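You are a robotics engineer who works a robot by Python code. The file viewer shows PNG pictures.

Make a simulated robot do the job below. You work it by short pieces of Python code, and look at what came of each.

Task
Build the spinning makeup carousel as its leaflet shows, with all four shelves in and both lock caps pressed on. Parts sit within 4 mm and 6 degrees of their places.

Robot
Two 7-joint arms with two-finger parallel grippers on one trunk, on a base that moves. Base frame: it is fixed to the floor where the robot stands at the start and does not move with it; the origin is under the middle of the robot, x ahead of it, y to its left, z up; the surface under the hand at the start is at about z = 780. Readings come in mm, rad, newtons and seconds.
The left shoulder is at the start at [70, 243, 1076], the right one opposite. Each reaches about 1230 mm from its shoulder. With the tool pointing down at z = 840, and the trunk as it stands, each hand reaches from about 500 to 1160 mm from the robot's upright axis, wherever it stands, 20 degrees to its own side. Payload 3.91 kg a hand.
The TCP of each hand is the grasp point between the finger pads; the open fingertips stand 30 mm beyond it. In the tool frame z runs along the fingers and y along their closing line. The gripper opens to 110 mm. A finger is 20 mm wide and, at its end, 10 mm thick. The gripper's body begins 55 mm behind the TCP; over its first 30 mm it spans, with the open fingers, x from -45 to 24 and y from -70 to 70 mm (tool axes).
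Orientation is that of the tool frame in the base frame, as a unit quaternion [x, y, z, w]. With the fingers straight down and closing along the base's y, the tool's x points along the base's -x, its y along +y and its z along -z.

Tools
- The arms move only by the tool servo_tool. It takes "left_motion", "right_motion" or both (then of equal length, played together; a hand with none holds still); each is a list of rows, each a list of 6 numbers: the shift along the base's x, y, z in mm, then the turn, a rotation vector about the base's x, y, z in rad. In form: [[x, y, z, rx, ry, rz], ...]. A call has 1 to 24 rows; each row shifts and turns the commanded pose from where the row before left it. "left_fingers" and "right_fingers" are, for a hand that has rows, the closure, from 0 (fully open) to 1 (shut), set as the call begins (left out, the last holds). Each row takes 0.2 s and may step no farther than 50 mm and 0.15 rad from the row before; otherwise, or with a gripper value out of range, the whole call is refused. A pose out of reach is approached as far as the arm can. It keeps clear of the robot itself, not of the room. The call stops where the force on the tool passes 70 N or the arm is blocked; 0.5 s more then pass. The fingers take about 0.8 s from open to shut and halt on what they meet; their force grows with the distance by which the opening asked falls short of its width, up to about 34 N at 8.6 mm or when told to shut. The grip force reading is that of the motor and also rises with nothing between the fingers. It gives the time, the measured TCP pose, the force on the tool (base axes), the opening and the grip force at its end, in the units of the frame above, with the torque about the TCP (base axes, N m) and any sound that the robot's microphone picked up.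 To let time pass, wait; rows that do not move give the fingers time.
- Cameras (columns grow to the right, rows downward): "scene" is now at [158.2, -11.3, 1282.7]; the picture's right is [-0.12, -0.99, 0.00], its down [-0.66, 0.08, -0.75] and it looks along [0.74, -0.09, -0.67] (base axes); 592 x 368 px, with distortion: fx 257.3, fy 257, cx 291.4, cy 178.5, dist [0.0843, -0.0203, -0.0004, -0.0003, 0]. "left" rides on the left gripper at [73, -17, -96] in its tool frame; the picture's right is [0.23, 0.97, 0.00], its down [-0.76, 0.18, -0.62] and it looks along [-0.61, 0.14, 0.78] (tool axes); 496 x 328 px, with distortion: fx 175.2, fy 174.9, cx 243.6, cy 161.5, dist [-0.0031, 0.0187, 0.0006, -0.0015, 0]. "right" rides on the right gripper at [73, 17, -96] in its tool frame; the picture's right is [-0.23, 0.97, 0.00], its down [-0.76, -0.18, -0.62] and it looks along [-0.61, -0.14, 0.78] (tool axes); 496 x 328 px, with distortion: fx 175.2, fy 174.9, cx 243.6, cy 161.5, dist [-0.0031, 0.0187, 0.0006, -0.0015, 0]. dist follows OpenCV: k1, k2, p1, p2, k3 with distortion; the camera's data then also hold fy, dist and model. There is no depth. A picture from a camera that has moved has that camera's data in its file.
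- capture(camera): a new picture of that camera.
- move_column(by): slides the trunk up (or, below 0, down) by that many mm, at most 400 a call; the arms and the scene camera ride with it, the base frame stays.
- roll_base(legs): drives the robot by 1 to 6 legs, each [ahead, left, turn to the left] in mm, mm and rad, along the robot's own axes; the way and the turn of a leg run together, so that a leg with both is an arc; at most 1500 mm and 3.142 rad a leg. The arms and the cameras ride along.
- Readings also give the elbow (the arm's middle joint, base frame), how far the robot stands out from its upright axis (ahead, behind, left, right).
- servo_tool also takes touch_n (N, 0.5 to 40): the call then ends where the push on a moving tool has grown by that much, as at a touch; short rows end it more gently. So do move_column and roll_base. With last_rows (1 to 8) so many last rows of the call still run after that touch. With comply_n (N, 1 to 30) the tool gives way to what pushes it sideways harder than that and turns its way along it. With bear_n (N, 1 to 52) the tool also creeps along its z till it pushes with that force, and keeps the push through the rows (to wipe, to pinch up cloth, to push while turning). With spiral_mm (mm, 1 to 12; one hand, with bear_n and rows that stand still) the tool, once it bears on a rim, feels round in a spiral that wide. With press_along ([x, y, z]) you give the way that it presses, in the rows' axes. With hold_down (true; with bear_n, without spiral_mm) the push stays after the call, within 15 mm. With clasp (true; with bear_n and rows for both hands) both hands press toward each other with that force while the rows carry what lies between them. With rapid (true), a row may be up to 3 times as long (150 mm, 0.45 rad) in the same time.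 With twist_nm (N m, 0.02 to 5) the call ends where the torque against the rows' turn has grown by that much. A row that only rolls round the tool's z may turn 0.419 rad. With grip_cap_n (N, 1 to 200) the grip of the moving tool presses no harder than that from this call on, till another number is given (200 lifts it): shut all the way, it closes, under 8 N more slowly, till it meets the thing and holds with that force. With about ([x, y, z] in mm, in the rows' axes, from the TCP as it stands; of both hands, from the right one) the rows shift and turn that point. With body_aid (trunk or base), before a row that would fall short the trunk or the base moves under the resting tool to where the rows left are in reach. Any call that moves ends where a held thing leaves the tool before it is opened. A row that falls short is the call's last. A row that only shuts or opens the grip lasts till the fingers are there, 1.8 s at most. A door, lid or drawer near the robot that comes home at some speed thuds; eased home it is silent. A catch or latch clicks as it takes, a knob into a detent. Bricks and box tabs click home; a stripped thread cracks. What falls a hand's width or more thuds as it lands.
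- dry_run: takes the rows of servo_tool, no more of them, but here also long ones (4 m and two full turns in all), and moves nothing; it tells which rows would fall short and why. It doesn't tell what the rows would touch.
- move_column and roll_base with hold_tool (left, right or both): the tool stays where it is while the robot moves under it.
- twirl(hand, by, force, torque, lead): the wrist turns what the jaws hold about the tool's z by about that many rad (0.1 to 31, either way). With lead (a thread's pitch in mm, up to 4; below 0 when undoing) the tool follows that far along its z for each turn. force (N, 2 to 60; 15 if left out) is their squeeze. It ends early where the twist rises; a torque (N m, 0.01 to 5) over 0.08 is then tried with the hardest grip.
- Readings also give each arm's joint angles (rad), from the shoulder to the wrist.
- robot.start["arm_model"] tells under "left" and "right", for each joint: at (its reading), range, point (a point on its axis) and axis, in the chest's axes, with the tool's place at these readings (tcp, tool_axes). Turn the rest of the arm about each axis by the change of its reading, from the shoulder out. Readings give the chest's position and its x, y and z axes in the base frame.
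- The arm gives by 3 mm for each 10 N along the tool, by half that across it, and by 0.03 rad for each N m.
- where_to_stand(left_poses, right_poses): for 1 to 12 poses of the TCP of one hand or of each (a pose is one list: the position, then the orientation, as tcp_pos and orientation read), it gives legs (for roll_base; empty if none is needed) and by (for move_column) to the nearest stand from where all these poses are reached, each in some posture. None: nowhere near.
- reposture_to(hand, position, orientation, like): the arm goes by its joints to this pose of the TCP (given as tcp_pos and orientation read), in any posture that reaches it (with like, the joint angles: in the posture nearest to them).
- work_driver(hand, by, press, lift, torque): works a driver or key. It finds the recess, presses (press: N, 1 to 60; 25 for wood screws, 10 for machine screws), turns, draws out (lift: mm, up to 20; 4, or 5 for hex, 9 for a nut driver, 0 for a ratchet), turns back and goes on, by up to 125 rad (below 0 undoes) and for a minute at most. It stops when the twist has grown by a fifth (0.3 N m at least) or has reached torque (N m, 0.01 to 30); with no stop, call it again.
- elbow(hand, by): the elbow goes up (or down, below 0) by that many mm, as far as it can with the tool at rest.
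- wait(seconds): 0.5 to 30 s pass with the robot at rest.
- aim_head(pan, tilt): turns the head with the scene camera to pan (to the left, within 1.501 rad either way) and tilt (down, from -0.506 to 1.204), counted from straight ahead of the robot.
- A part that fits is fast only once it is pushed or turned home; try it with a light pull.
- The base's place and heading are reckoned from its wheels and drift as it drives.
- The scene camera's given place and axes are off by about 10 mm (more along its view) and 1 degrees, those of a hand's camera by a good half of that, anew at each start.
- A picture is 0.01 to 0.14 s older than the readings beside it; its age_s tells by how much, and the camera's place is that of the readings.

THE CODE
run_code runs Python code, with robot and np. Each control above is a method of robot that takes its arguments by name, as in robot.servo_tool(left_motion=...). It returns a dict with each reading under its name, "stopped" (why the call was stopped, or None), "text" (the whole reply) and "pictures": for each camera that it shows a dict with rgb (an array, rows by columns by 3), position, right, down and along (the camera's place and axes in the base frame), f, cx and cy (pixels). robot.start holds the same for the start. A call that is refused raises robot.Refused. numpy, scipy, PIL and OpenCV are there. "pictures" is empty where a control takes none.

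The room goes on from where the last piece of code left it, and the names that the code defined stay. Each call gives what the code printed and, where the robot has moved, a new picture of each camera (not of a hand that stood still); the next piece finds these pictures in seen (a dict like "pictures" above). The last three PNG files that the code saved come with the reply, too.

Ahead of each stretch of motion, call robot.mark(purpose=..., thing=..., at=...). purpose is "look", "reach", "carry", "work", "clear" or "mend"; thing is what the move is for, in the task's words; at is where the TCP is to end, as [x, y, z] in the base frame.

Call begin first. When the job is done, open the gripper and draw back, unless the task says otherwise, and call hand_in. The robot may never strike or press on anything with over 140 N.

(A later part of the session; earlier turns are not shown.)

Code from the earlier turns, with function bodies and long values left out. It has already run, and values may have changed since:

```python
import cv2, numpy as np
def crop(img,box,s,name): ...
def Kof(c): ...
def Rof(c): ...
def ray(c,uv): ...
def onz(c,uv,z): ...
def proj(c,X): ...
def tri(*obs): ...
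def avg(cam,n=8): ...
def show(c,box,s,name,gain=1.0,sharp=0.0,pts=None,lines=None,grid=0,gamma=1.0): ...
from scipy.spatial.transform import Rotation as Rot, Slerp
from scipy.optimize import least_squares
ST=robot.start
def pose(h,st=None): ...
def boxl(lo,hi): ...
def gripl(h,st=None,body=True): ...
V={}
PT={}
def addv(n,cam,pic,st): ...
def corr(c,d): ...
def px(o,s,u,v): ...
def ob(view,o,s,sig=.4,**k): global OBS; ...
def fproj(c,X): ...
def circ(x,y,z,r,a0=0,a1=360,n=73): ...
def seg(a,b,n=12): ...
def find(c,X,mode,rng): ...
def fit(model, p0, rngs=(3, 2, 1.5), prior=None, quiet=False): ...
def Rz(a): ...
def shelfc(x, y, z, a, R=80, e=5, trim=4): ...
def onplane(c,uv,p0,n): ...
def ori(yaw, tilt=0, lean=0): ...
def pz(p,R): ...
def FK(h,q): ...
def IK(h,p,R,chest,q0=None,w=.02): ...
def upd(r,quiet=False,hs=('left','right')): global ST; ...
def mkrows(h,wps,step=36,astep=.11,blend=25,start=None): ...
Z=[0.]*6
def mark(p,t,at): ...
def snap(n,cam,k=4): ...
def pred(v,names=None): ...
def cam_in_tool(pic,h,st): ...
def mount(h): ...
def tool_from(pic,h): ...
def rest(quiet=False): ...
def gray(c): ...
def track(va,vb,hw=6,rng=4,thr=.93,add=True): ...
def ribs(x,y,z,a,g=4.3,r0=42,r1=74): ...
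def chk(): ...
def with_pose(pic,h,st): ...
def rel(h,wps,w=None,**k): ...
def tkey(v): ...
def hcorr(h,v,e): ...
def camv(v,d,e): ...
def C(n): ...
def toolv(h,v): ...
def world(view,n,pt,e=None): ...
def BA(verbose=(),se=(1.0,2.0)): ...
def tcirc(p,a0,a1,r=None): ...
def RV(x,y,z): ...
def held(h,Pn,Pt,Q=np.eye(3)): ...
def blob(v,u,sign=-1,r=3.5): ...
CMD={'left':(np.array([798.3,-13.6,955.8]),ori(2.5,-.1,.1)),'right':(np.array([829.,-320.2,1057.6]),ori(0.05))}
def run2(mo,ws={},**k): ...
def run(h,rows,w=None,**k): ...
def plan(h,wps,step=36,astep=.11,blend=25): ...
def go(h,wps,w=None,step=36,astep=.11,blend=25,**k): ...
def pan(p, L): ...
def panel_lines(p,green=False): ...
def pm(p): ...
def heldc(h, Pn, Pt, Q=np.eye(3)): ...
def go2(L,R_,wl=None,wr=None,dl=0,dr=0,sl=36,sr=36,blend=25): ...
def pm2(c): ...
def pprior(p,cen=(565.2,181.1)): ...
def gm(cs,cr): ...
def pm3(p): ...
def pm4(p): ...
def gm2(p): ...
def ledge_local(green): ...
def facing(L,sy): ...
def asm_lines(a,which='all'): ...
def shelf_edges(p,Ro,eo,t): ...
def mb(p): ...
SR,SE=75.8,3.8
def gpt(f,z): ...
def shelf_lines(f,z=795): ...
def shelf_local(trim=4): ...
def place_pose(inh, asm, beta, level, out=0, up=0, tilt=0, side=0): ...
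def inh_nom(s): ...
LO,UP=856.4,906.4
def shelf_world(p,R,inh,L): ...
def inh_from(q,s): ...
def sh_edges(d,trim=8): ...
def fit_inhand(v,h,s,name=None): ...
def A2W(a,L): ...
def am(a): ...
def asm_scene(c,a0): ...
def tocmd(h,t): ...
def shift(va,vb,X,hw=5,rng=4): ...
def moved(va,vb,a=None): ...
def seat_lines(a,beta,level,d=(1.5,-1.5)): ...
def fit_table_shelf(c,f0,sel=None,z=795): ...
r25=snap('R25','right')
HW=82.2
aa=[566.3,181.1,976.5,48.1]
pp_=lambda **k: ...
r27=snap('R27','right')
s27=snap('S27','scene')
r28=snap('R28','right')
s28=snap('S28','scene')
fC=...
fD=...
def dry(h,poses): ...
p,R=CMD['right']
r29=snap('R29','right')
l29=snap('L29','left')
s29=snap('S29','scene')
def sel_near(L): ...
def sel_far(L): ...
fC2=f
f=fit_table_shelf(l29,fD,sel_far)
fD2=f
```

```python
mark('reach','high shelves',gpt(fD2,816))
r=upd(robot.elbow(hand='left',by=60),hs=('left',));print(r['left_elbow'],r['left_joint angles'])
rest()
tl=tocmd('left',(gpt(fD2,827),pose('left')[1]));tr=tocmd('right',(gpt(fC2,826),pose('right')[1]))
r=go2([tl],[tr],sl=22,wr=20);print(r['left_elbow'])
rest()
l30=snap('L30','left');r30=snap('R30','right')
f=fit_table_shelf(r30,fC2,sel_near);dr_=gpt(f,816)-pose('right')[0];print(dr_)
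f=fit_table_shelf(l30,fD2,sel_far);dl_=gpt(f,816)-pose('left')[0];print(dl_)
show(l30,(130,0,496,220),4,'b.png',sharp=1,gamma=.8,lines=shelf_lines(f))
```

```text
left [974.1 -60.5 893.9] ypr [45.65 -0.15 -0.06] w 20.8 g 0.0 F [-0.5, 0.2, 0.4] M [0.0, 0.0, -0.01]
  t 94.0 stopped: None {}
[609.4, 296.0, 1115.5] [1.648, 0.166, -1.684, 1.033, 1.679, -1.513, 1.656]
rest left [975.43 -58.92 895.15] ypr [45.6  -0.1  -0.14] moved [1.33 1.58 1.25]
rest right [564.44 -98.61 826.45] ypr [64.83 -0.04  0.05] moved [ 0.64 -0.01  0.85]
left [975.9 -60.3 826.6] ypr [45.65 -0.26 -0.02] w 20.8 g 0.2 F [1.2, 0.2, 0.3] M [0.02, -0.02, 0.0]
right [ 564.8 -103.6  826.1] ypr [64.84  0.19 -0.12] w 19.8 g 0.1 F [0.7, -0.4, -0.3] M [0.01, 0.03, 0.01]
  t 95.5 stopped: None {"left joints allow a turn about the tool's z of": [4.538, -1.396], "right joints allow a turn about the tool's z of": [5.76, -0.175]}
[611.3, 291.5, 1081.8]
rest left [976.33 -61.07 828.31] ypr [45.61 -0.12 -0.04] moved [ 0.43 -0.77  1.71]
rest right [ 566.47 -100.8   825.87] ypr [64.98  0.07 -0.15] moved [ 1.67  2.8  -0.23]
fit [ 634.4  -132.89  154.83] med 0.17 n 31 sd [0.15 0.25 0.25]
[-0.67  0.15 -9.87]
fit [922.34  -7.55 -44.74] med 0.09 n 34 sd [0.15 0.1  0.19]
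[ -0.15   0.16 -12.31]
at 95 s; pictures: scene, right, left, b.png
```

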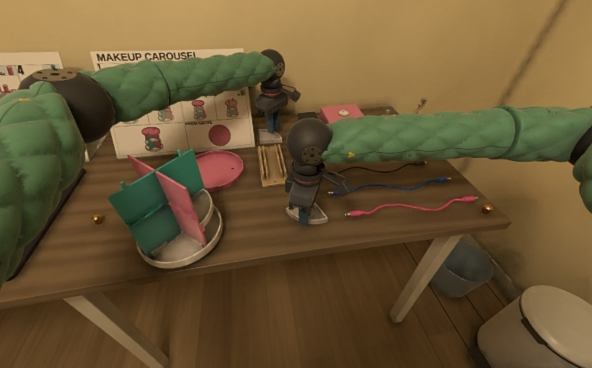

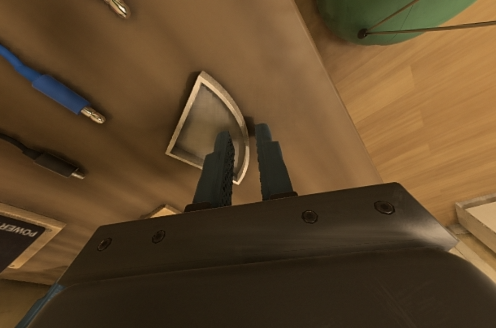

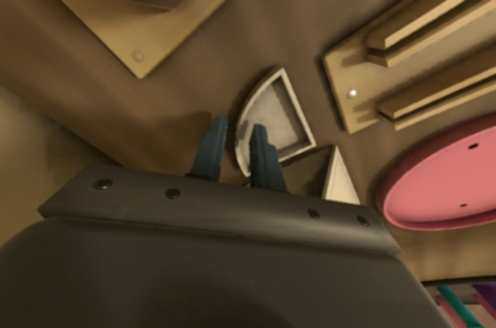

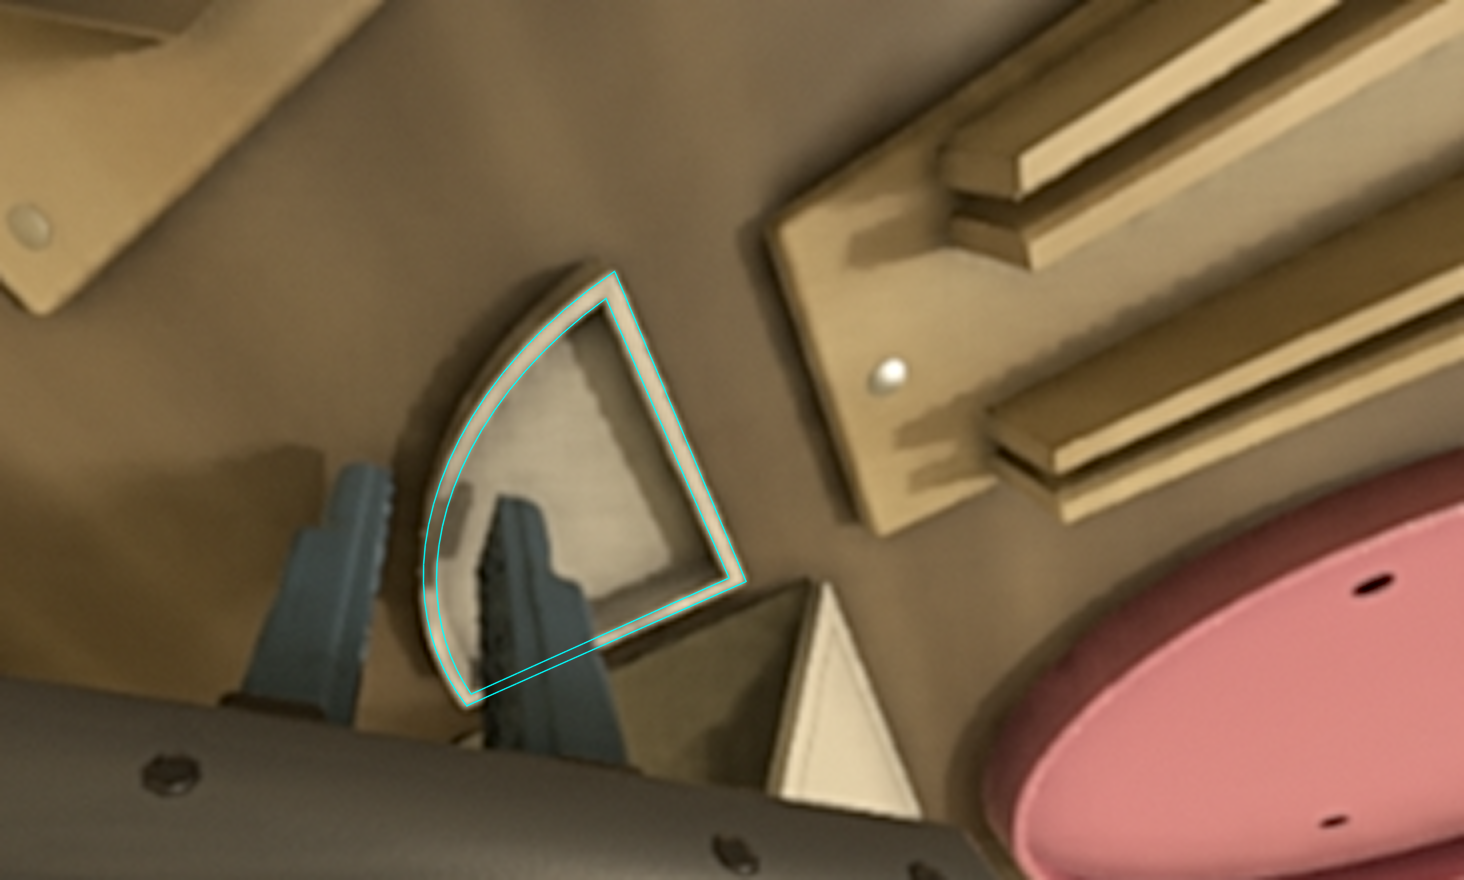

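```python
r=run2({'left':[list(dl_/3)+[0,0,0]]*3,'right':[list(dr_/3)+[0,0,0]]*3},touch_n=3)
r=run2({'left':[Z],'right':[Z]},{'left':0,'right':0})
ih=inh_nom(-1);ASM=[566.2,180.9,976.5,48.1]
pp_=lambda **k:place_pose(ih,ASM,ASM[3]-45,UP+.5,**k)
mark('carry','first high shelf onto its ledges',pp_()[0])
p,R=CMD['left']
if r['left_gripper_width']>1.0:
    r=go('left',[p+[-2,-4,75],([860,-35,945],ori(55)),pp_(out=90,up=14),pp_(out=13,up=12)],step=28,astep=.09,blend=28)
rest();print(ST['left_elbow'])
l31=snap('L31','left');s31=snap('S31','scene')
ihD=fit_inhand('L31','left',-1);moved('S29','S31')
show(l31,(170,0,496,220),5,'a.png',sharp=1,gamma=.8,lines=shelf_world(*pose('left'),ihD,sh_edges(1.5,0)+sh_edges(-1.5,0))+asm_lines(ASM))
show(l31,(170,0,496,220),5,'b.png',sharp=1,gamma=.8)
```

```text
left [975.8 -59.2 815.6] ypr [45.54 -0.04 -0.11] w 20.8 g 0.1 F [1.0, 1.0, -0.3] M [-0.03, -0.01, 0.01]
right [ 564.8 -103.9  815.9] ypr [64.84  0.29 -0.18] w 19.8 g 0.1 F [0.9, -0.5, -0.4] M [0.04, 0.05, 0.01]
  t 96.4 stopped: None {"left joints allow a turn about the tool's z of": [4.538, -1.396], "right joints allow a turn about the tool's z of": [5.934, -0.175]}
left [975.6 -60.2 814.9] ypr [45.54  0.11 -0.04] w 1.8 g 34.0 F [1.0, 1.1, 0.3] M [0.02, -0.01, -0.01]
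right [ 565.  -103.7  815.5] ypr [64.84  0.29 -0.18] w 1.8 g 34.3 F [-0.1, 0.2, 0.2] M [-0.02, 0.0, 0.03]
  t 97.0 stopped: None {'left_mean force': [0.0, 0.12, 0.45], 'right_mean force': [-0.25, 0.26, 0.11], "left joints allow a turn about the tool's z of": [4.538, -1.396], "right joints allow a turn about the tool's z of": [5.934, -0.175]}
left [656.1 188.5 956.2] ypr [93.08 -0.24  0.09] w 1.8 g 34.1 F [-0.4, -0.7, -1.1] M [0.02, 0.01, -0.02]
  t 102.2 stopped: None {"left joints allow a turn about the tool's z of": [5.76, -0.175]}
rest left [655.7 186.9 955.3] ypr [93.02 -0.13  0.13] moved [-0.4 -1.6 -0.9]
rest right [ 565.32 -101.17  815.82] ypr [64.98  0.27 -0.08] moved [1.02 1.03 0.02]
[429.0, 639.9, 1165.5]
fit [ 0.4  -0.91 -0.07 -0.17  0.17 -0.29] med 0.16 n 62 sd [0.2  0.25 0.85 0.52 0.6  0.21]
pegR [0.0, 0.4, 0.91]; gR [-0.4, 0.4, 0.96]; pN [-0.2, -0.2, 0.99]; gL [2.2, 1.6, 0.55]; pfoot [0.0, 0.0, 0.98]; gfoot [-0.2, -0.6, 0.92];
at 102 s; pictures: scene, right, left, a.png, b.png
```

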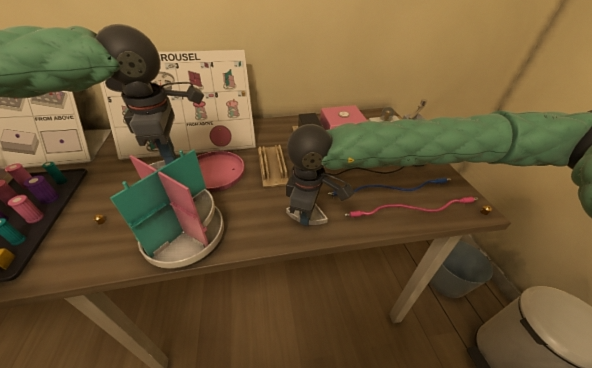

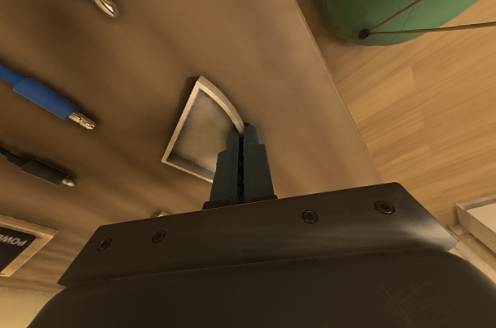

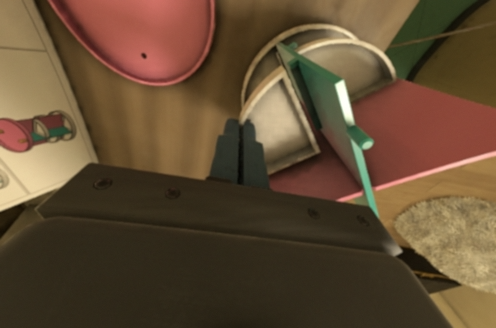

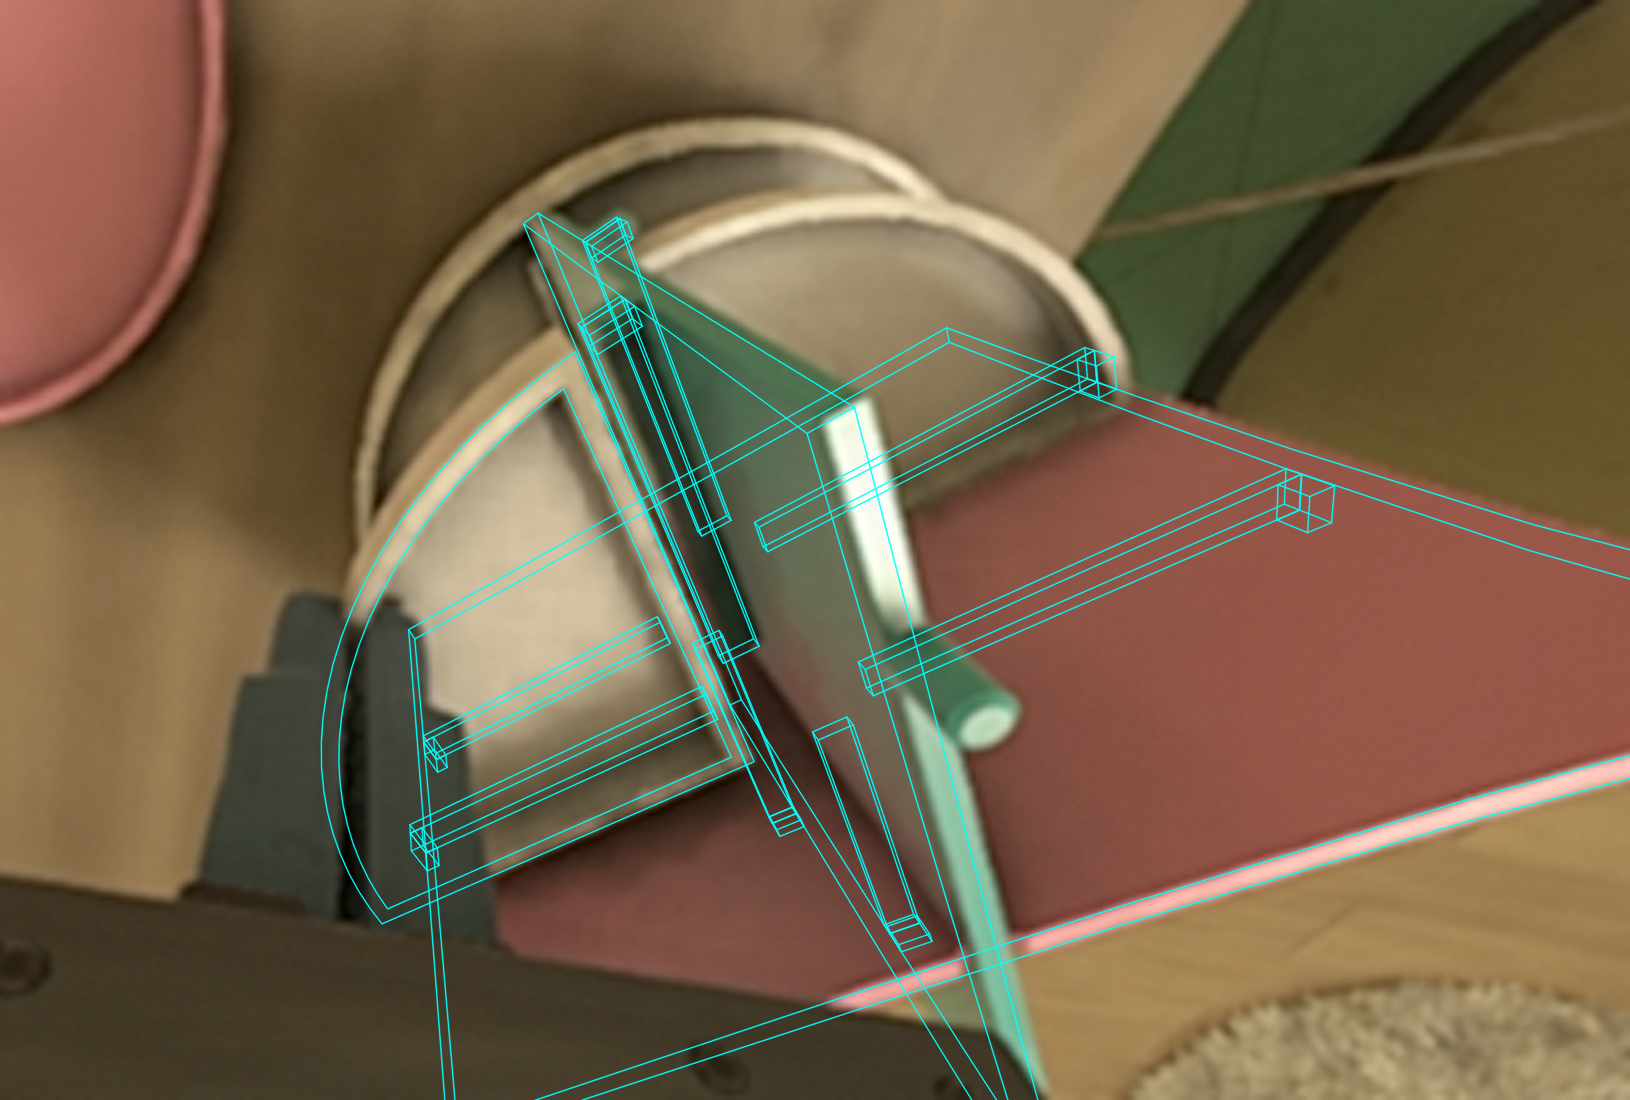

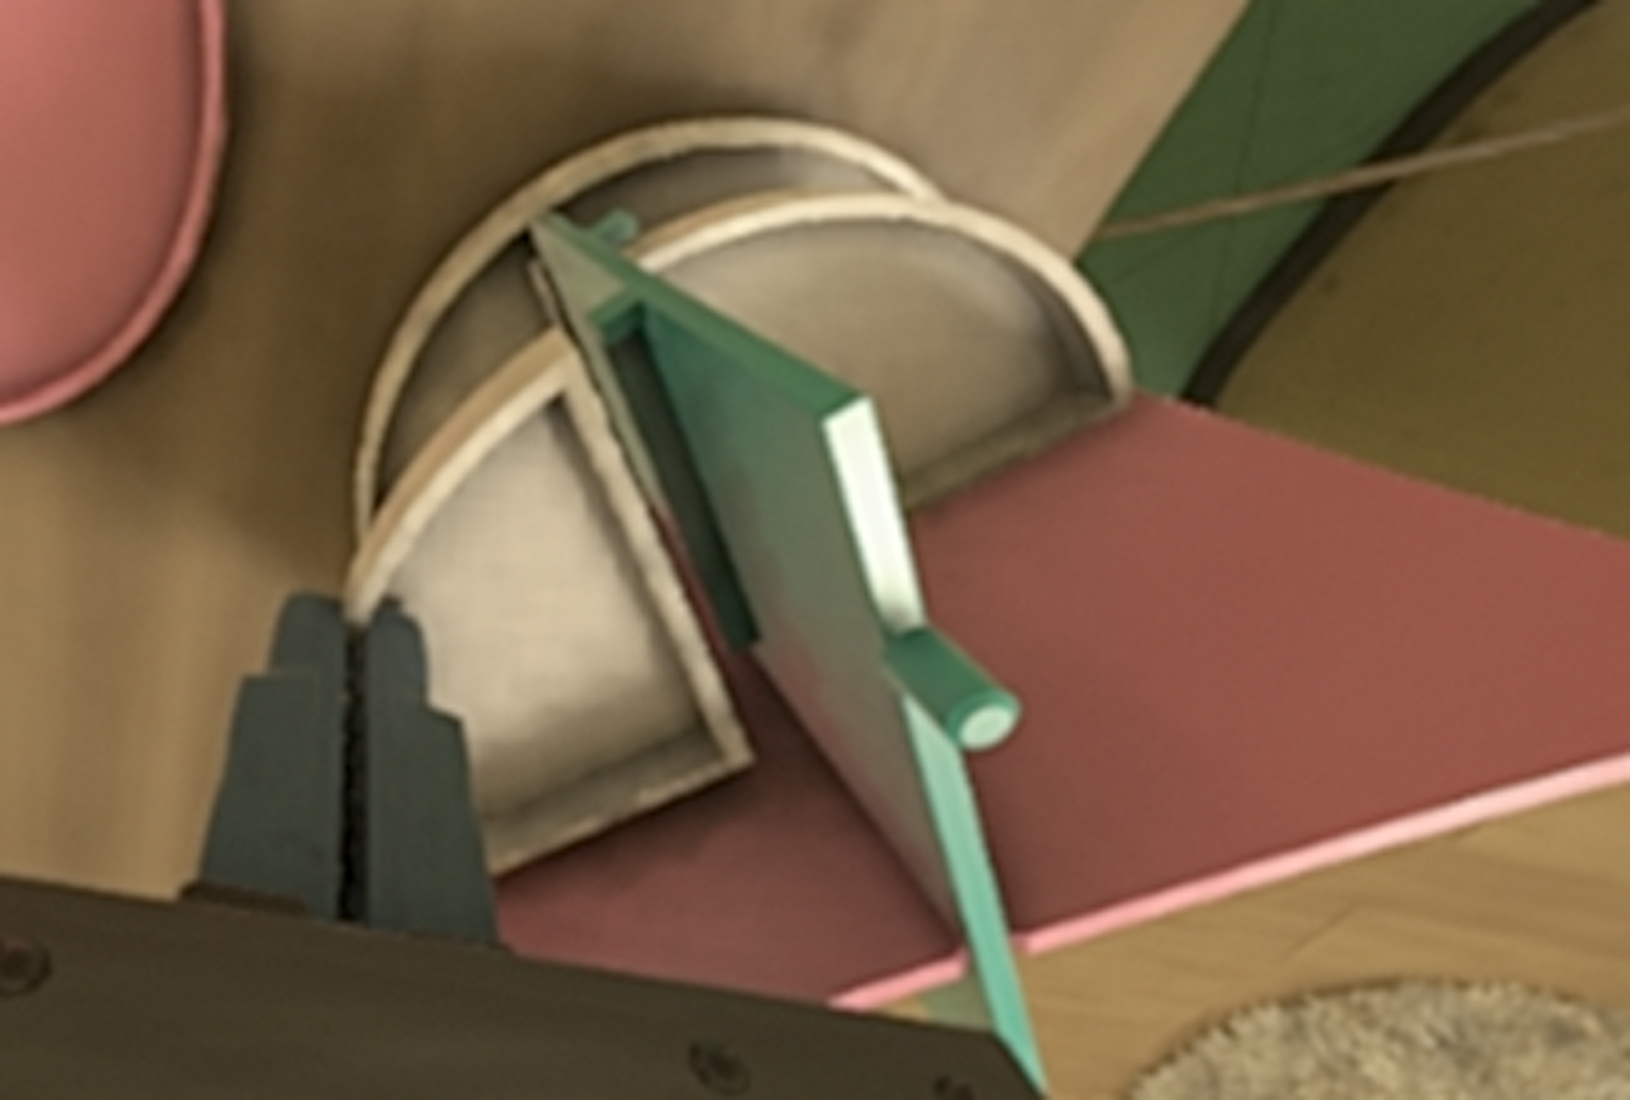

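```python
def am(a):
    return [(l31,l,'ridge') for l in A2W(a,[seg([0,-79,0],[0,-63,0]),seg([0,-35,0],[0,-5,0]),seg([-8,0,0],[-60,0,0],20),seg([6,0,0],[16,0,0],6)])]+[(l31,l,'edge') for l in A2W(a,[seg([-2,-HW,-5],[-2,-HW,-50]),seg([-HW,-2,-30],[-HW,-2,-80]),seg([9,-20,-69.7],[9,-65,-69.7])])]
a31=fit(am,[565.3,179.9,976.5,48.1],rngs=(4,3,2),prior=lambda a:(a-np.array(ASM))/[5,5,2,1])
print('cmd-act',CMD['left'][0]-pose('left')[0])
assert np.abs(a31-ASM).max()<2.5
aa=a31
pp_=lambda **k:place_pose(ihD,aa,aa[3]-45,aa[2]-69.7,**k)
rows=plan('left',[tocmd('left',pp_(out=-1.2,up=10)),tocmd('left',pp_(out=-1.2,up=7.5))],step=5,blend=2)+[[0,0,-1.5,0,0,0]]*7
r=run('left',rows,touch_n=3.5)
rest(); print('target',pp_(out=-1.2,up=0)[0])
l32=snap('L32','left');s32=snap('S32','scene')
moved('S31','S32')
show(l32,(210,20,400,200),6,'a.png',sharp=1,gamma=.7,lines=seat_lines(aa,aa[3]-45,aa[2]-69.7))
```

```text
fit [564.28 179.93 976.15  48.23] med 0.11 n 84 sd [0.16 0.04 0.1  0.04]
cmd-act [ 0.57 -1.12 -0.9 ]
left [639.7 184.5 943.1] ypr [93.08 -0.25 -0.4 ] w 1.8 g 34.5 F [1.2, 2.5, 1.6] M [-0.04, 0.01, -0.01]
  t 105.3 stopped: stopped in row 13 (left hand): the force on the tool changed by as much as was asked; the commanded pose now lies on the row's line, as far along as the tool got {"left joints allow a turn about the tool's z of": [5.76, -0.175], 'stopped in row 13 (left hand)': "the force on the tool changed by as much as was asked; the commanded pose now lies on the row's line, as far along as the tool got"}
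rest left [639.89 184.16 944.53] ypr [93.03 -0.21 -0.39] moved [0. 0. 0.]
rest right [ 565.32 -101.18  815.71] ypr [64.97  0.27 -0.07] moved [0. 0. 0.]
target [639.17 184.5  941.88]
pegR [0.4, 0.0, 0.96]; gR [0.2, 0.2, 0.98]; pN [0.4, 0.2, 1.0]; gL [0.4, 0.2, 0.99]; pfoot [0.2, 0.0, 0.98]; gfoot [0.0, 0.0, 1.0];
at 105 s; pictures: scene, left, a.png
```

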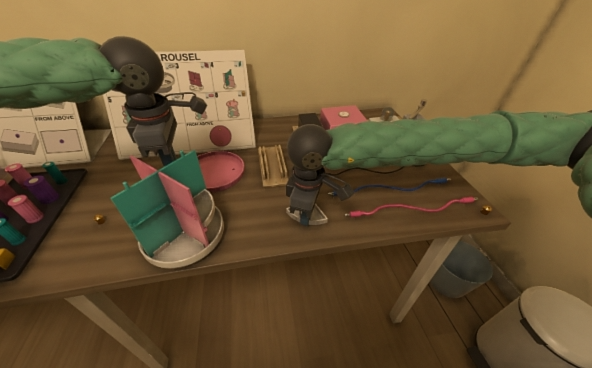

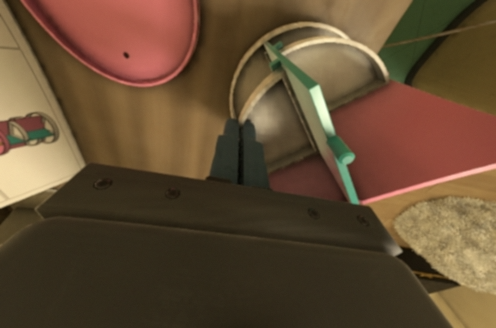

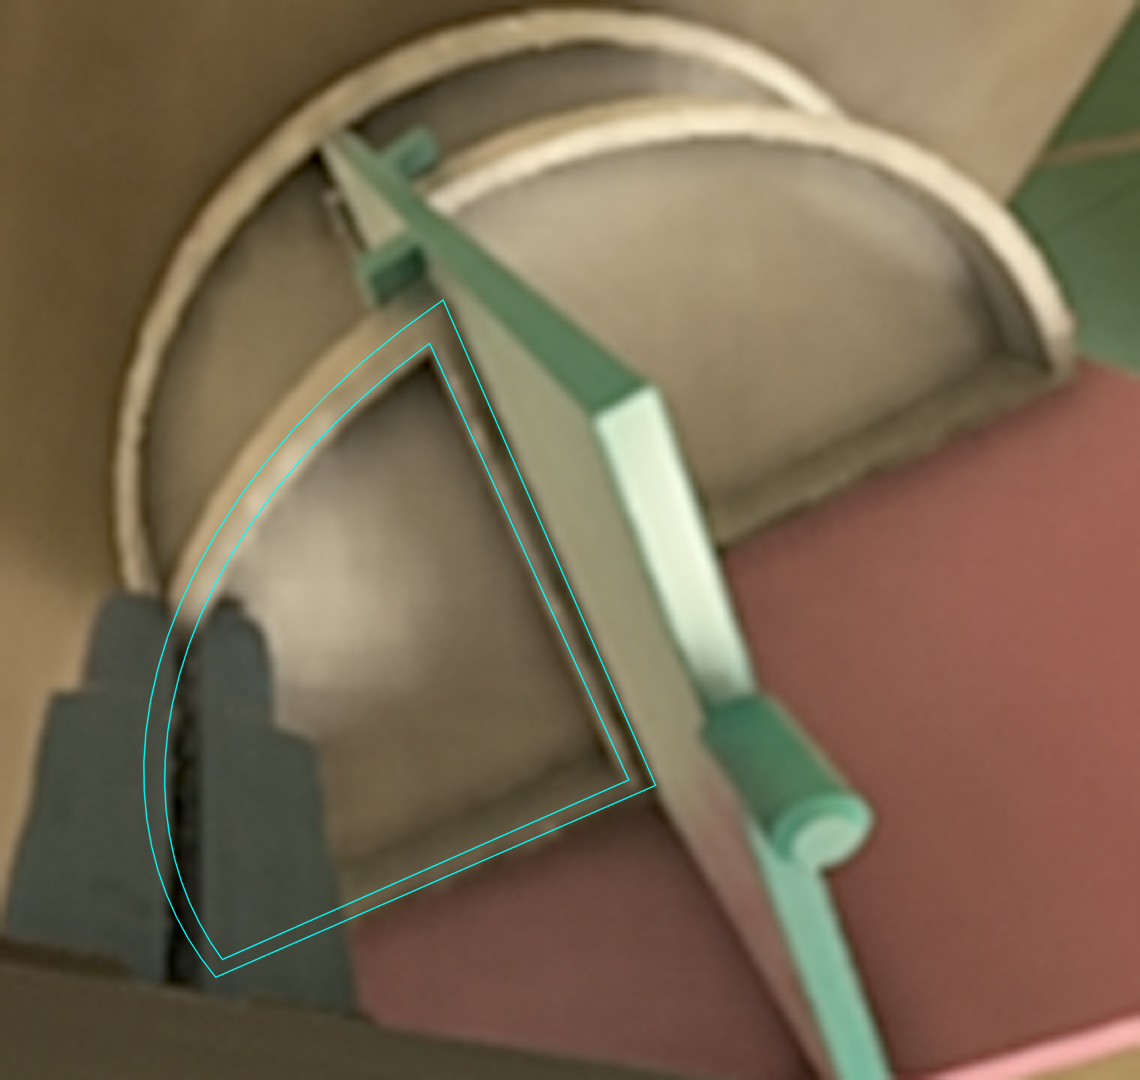

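```python
r=run('left',[[.4,.5,-1,0,0,0]])
mark('clear','first high shelf',[700,200,990])
r=run('left',[Z],w=18)
rest()
l33=snap('L33','left');s33=snap('S33','scene')
show(l33,(210,20,400,200),6,'a.png',sharp=1,gamma=.7,lines=seat_lines(aa,aa[3]-45,aa[2]-69.7))
l1=C('L1');l6=C('L6');l7=C('L7');r13=C('R13')
pk=fit(lambda p:[(l6,circ(*p),'ridge'),(l7,circ(*p),'ridge'),(C('S0'),circ(*p),'ridge'),(C('R15'),circ(*p),'ridge'),(C('L11'),circ(*p),'ridge')],[793.5,134.5,795.5,85.5])
print(PT['ph1'],PT['ph2'],np.linalg.norm(PT['ph1']-PT['ph2']))
hl=fit(lambda p:[(C('L2'),circ(p[0],p[1],782.3,p[2],n=25),'edge')],[791.5,189.3,3.7],rngs=(2,1.5))
pg=fit(lambda p:[(l31,circ(p[0],p[1],990.5,p[2],n=25),'edge')],[*onz(l31,px((170,0),5,987,724),990.5)[:2],2.1],rngs=(1.5,1.2))
print('peg width',np.linalg.norm(np.diff(onz(l31,[px((170,0),5,*u) for u in[(950,737),(1015,697)]],989),axis=0)))
g15=np.array([561.87,188.24,1168.93]);print('pegs in S15',(onplane(C('S15'),[px((0,0),8,*u) for u in[(322,418),(1078,275)]],g15,Rz(-41.16)@[0,1,0])-g15)@Rz(-41.16))
```

```text
left [639.7 184.9 943.1] ypr [93.08 -0.25 -0.4 ] w 1.8 g 33.8 F [0.1, -0.1, 1.0] M [-0.12, -0.03, 0.04]
  t 105.8 stopped: None {"left joints allow a turn about the tool's z of": [5.76, -0.175]}
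left [640.1 185.3 943. ] ypr [93.08 -0.17 -0.32] w 18.2 g 0.0 F [0.0, -0.1, -0.2] M [-0.01, 0.0, -0.03]
  t 106.6 stopped: None {'left_mean force': [0.11, -0.29, 0.45], 'right_mean force': [0.02, -0.04, -0.14], "left joints allow a turn about the tool's z of": [5.76, -0.175]}
rest left [640.16 185.3  944.04] ypr [93.03 -0.14 -0.3 ] moved [0.06 0.   1.04]
rest right [ 565.32 -101.27  815.82] ypr [64.97  0.27 -0.08] moved [1.02 0.93 0.02]
fit [793.18 134.33 794.82  85.67] med 0.20 n 353 sd [0.08 0.08 0.13 0.06]
[791.57 189.32 782.09] [795.94  79.42 782.37] 109.99230948754266
fit [791.62 189.31   3.24] med 0.06 n 25 sd [0.08 0.08 0.05]
fit [605.96 143.33   2.14] med 0.08 n 25 sd [0.05 0.05 0.04]
peg width 5.890993948595057
pegs in S15 [[-54.04  -0.    14.39]
 [ 55.76  -0.    13.92]]
at 107 s; pictures: scene, left, a.png
```

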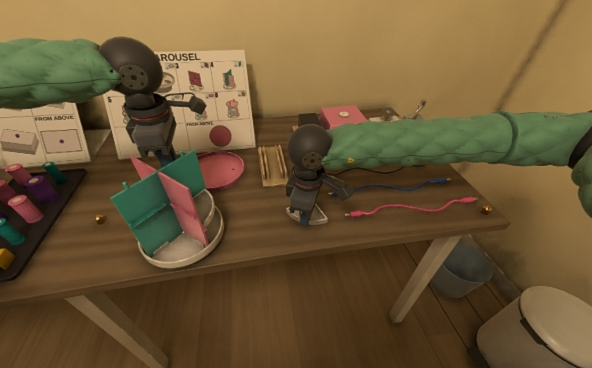

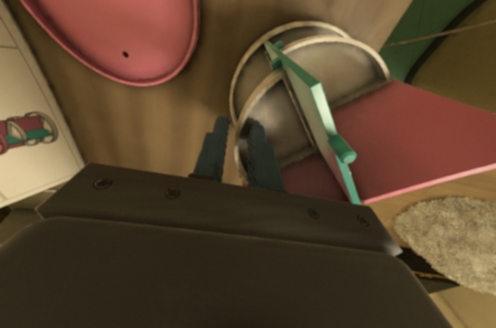

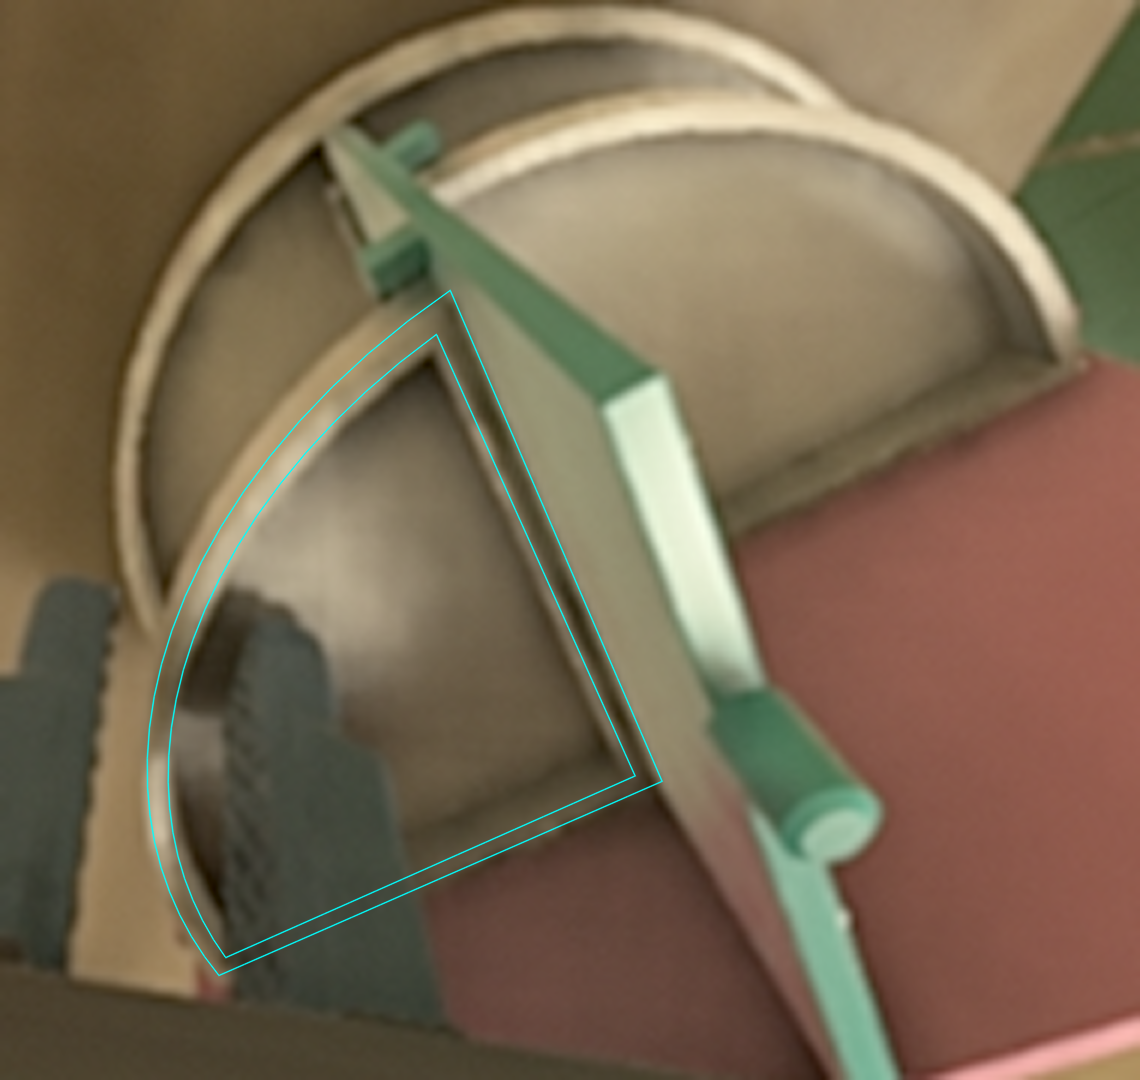

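```python
ih=inh_nom(1);ASM=[565.5,180.5,976.5,48.2]
pp_=lambda **k:place_pose(ih,ASM,ASM[3]+135,UP+1.3,**k)
mark('carry','second high shelf onto its ledges',pp_()[0])
TC=(PT['ph1']+PT['ph2'])/2;TG=np.r_[TC[:2],0]+Rz(92.3)@[85.8,0,0];print(TG)
pl,_=CMD['left'];pr_,_=CMD['right']
go2([pl+[0,0,30],([700,195,975],ori(85)),(TG+[0,0,900],ori(2.3)),TG+[0,0,829]],[pr_+[0,0,70],([530,-10,1030],ori(72)),pp_(out=18,up=92),pp_(out=14,up=12)],sl=28,sr=30,blend=20,wl=21)
rest()
r34=snap('R34','right');s34=snap('S34','scene');l34=snap('L34','left')
ihC=fit_inhand('R34','right',1);moved('S33','S34')
show(r34,(0,0,330,230),5,'a.png',sharp=.5,gamma=.8,lines=shelf_world(*pose('right'),ihC,sh_edges(1.5,0)+sh_edges(-1.5,0))+asm_lines(ASM))
show(r34,(0,0,330,230),5,'b.png',sharp=.5,gamma=.8)
```

```text
[790.31 220.1    0.  ]
left [790.5 223.2 827. ] ypr [ 2.41 -0.11  0.23] w 20.8 g 0.1 F [-0.8, 0.4, 0.6] M [-0.01, 0.01, 0.0]
right [474.5 175.6 954.2] ypr [93.08  0.49 -0.01] w 2.0 g 34.7 F [0.0, -0.2, 0.4] M [0.04, 0.03, 0.01]
  t 111.9 stopped: None {"left joints allow a turn about the tool's z of": [3.84, -1.92], "right joints allow a turn about the tool's z of": [6.283, 0.0]}
rest left [790.5  222.81 828.19] ypr [ 2.31 -0.12  0.21] moved [ 0.   -0.39  1.19]
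rest right [475.2  176.02 955.44] ypr [93.11  0.37  0.04] moved [0.7  0.42 1.24]
fit [ 0.94  0.32  1.84 -0.58 -5.23 -3.21] med 0.34 n 61 sd [0.31 0.53 1.6  0.8  1.3  0.38]
pegR [-4.0, 0.6, 0.27]; gR [1.4, -0.4, 0.69]; pN [0.8, 0.4, 0.97]; gL [-4.0, -4.0, 0.04]; pfoot [0.0, 0.0, 0.98]; gfoot [0.0, 0.0, 0.99];
at 112 s; pictures: scene, right, left, a.png, b.png
```

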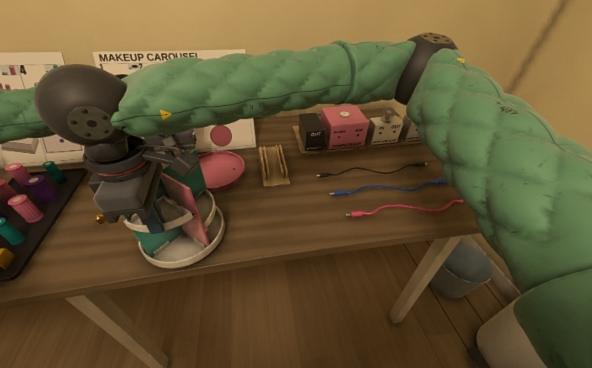

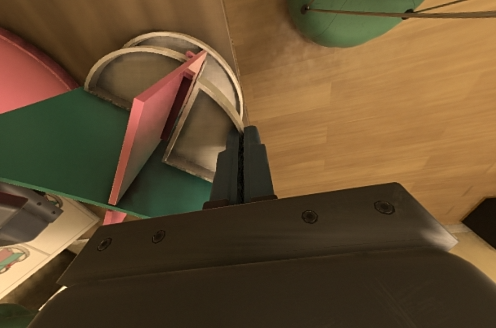

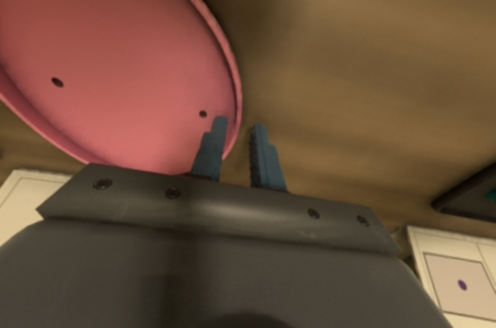

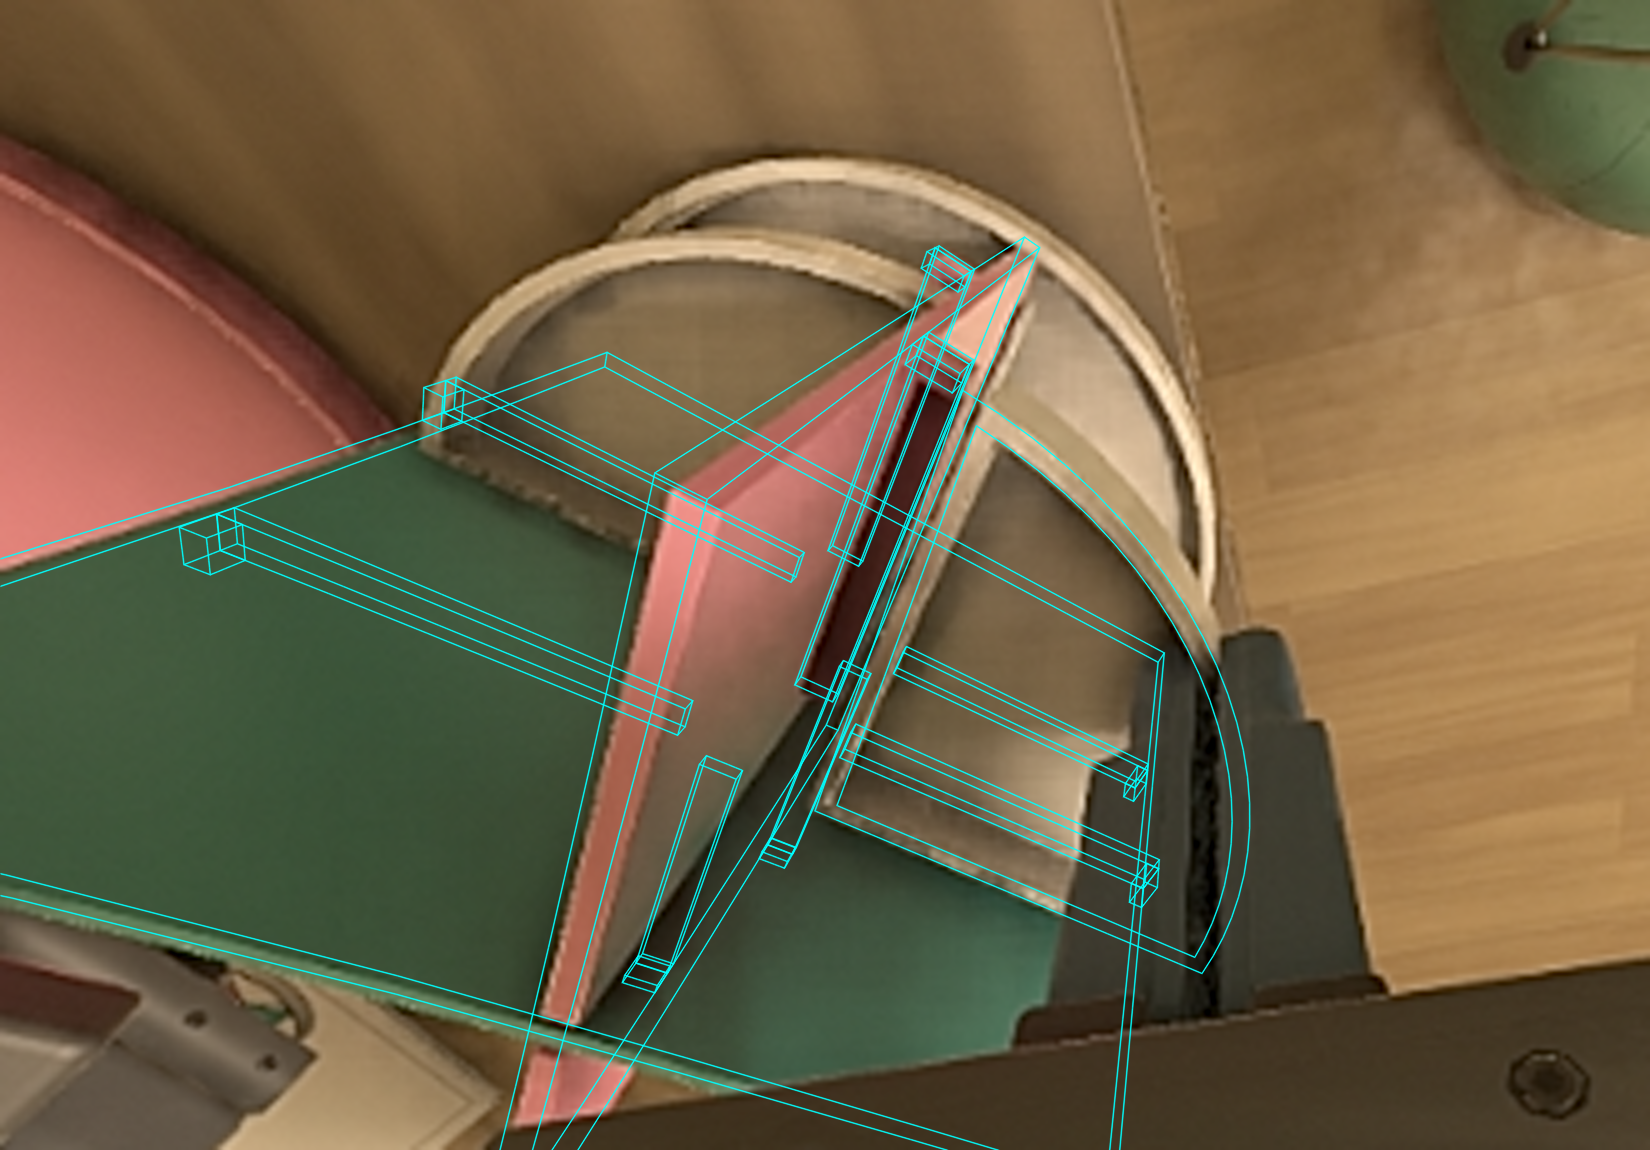

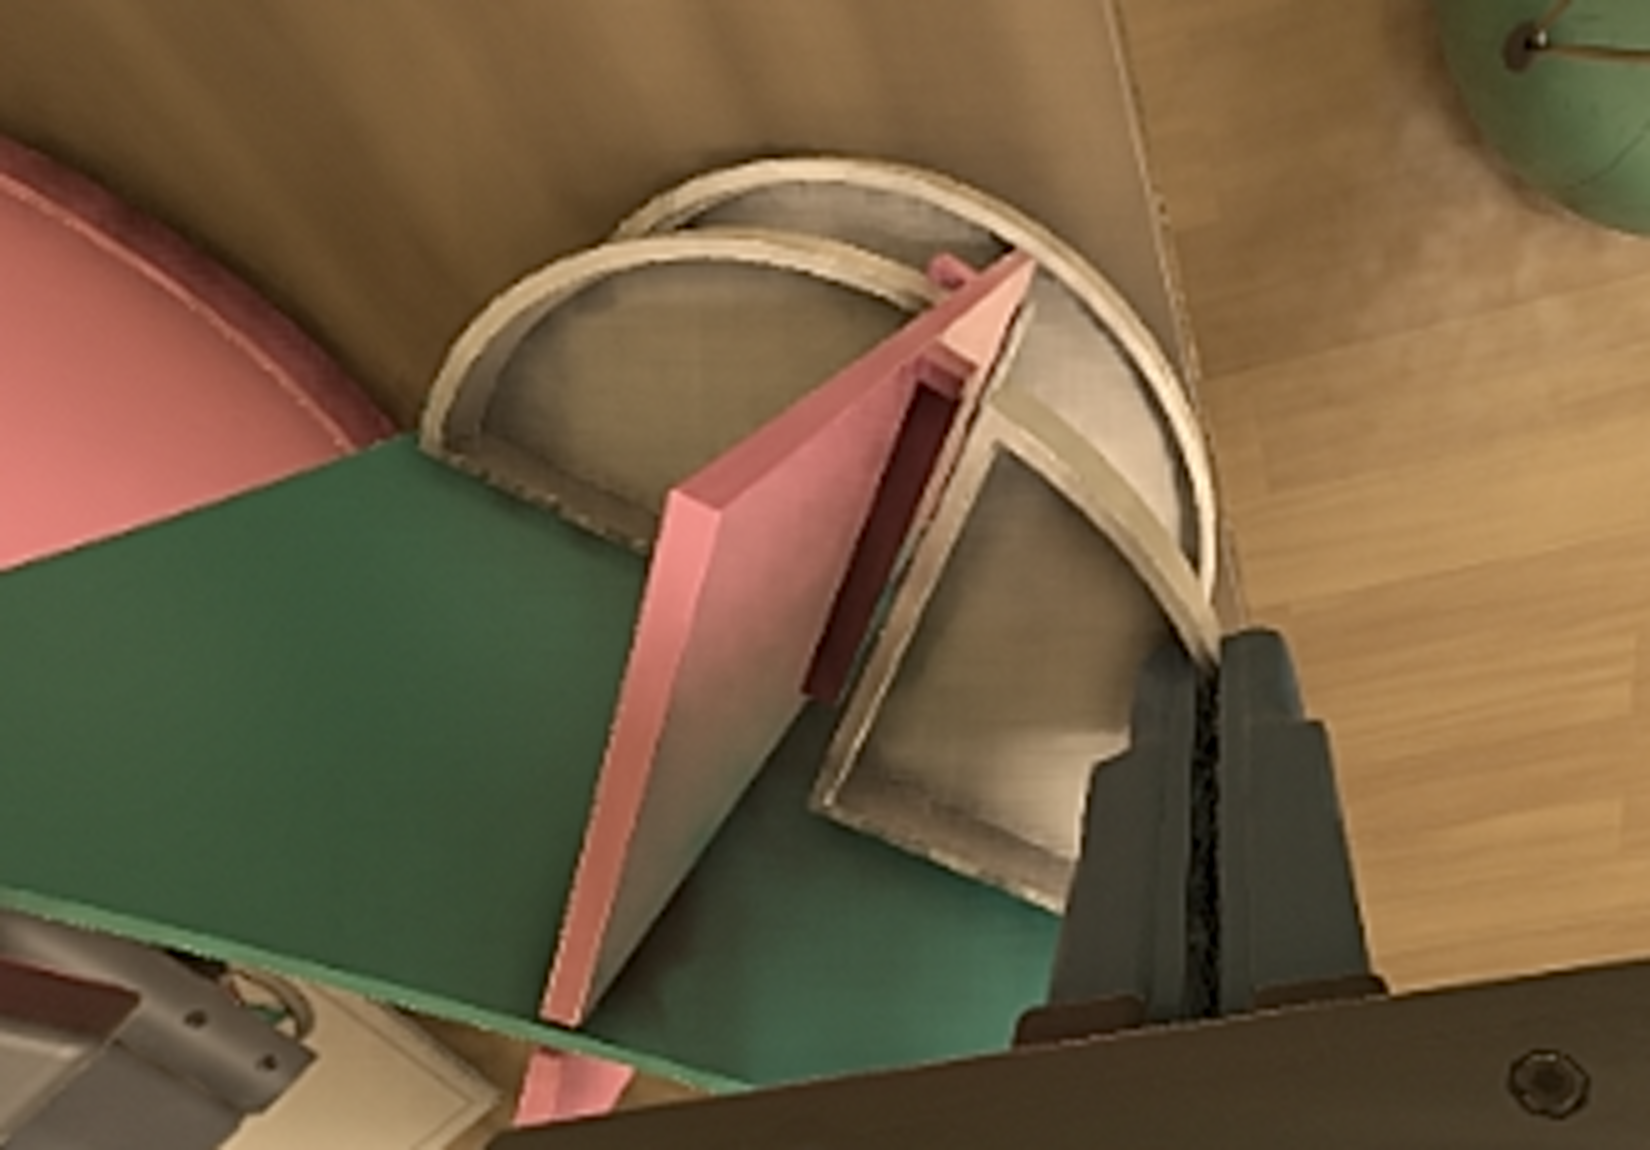

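```python
p_,R_=pose('right')
def pfit(f,x0,c,uv,prior):
    s=least_squares(lambda x:np.r_[((fproj(c,f(x))-uv)/.4).ravel(),prior(x)],np.array(x0,float));print(s.x,'res',np.round(s.fun[:uv.size]*.4,1));return s.x
ci=sh_edges(-1.5,0);co=sh_edges(1.5,0)
o,A=inh_nom(1);k=0 if (ci[0][-1]@A.T+o)[0]>0 else 1
loc=np.array([ci[k][-1],co[0][0],ci[0][0]])
uv=np.array([px((0,0),5,*u) for u in[(998,440),(808,805),(833,802)]])
q=pfit(lambda q:shelf_world(p_,R_,inh_from(q,1),[loc])[0],np.zeros(6),r34,uv,lambda q:(q-[0,.8,0,0,0,0])/[3,.4,1.2,.5,.5,3])
ihC=inh_from(q,1)
uv=np.array([px((0,0),5,*u) for u in[(670,488),(721,513),(541,1015),(577,1027),(806,692),(830,703)]])
loc=np.array([[-HW,-2,0],[-HW,2,0],[-5.5,-2,0],[-5.5,2,0],[-14,2,-69.2],[-14,8.5,-69.2]])
a34=pfit(lambda a:A2W(a,[loc[[0,1,4,5]]])[0],ASM,r34,uv[[0,1,4,5]],lambda a:(a-ASM)/[5,5,1,2])
def am(a):
    return [(r34,l,'edge') for l in A2W(a,[seg([-79,-2,0],[-10,-2,0],20),seg([-79,2,0],[-10,2,0],20),seg([2,-8,0],[2,-45,0],20),seg([-HW,-2,-5],[-HW,-2,-50]),seg([-2,-HW,-30],[-2,-HW,-80])])]
a34=fit(am,a34,rngs=(2.5,2,1.5),prior=lambda a:(a-np.array(ASM))/[5,5,2,3])
show(r34,(80,20,280,230),6,'a.png',sharp=.5,gamma=.8,lines=shelf_world(p_,R_,ihC,co+ci)+[x[1] for x in am(a34)])
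show(s34,(100,160,240,280),8,'b.png',sharp=1,gamma=.8,lines=shelf_world(p_,R_,ihC,sh_edges(0,0)))
print(ST['right_joint angles'])
```

```text
[-1.79  0.97  0.84 -0.18 -0.01  0.5 ] res [-0.  -0.   0.1  0.2 -0.2 -0.1]
[565.2  182.09 975.86  48.35] res [ 0.  -0.1  0.   0.  -1.1 -0.3  1.   0.6]
fit [564.77 181.59 977.62  47.98] med 0.18 n 85 sd [0.13 0.07 0.11 0.04]
[1.649, 0.188, -1.484, 2.115, -1.456, 1.618, -2.833]
at 112 s; pictures: a.png, b.png
```

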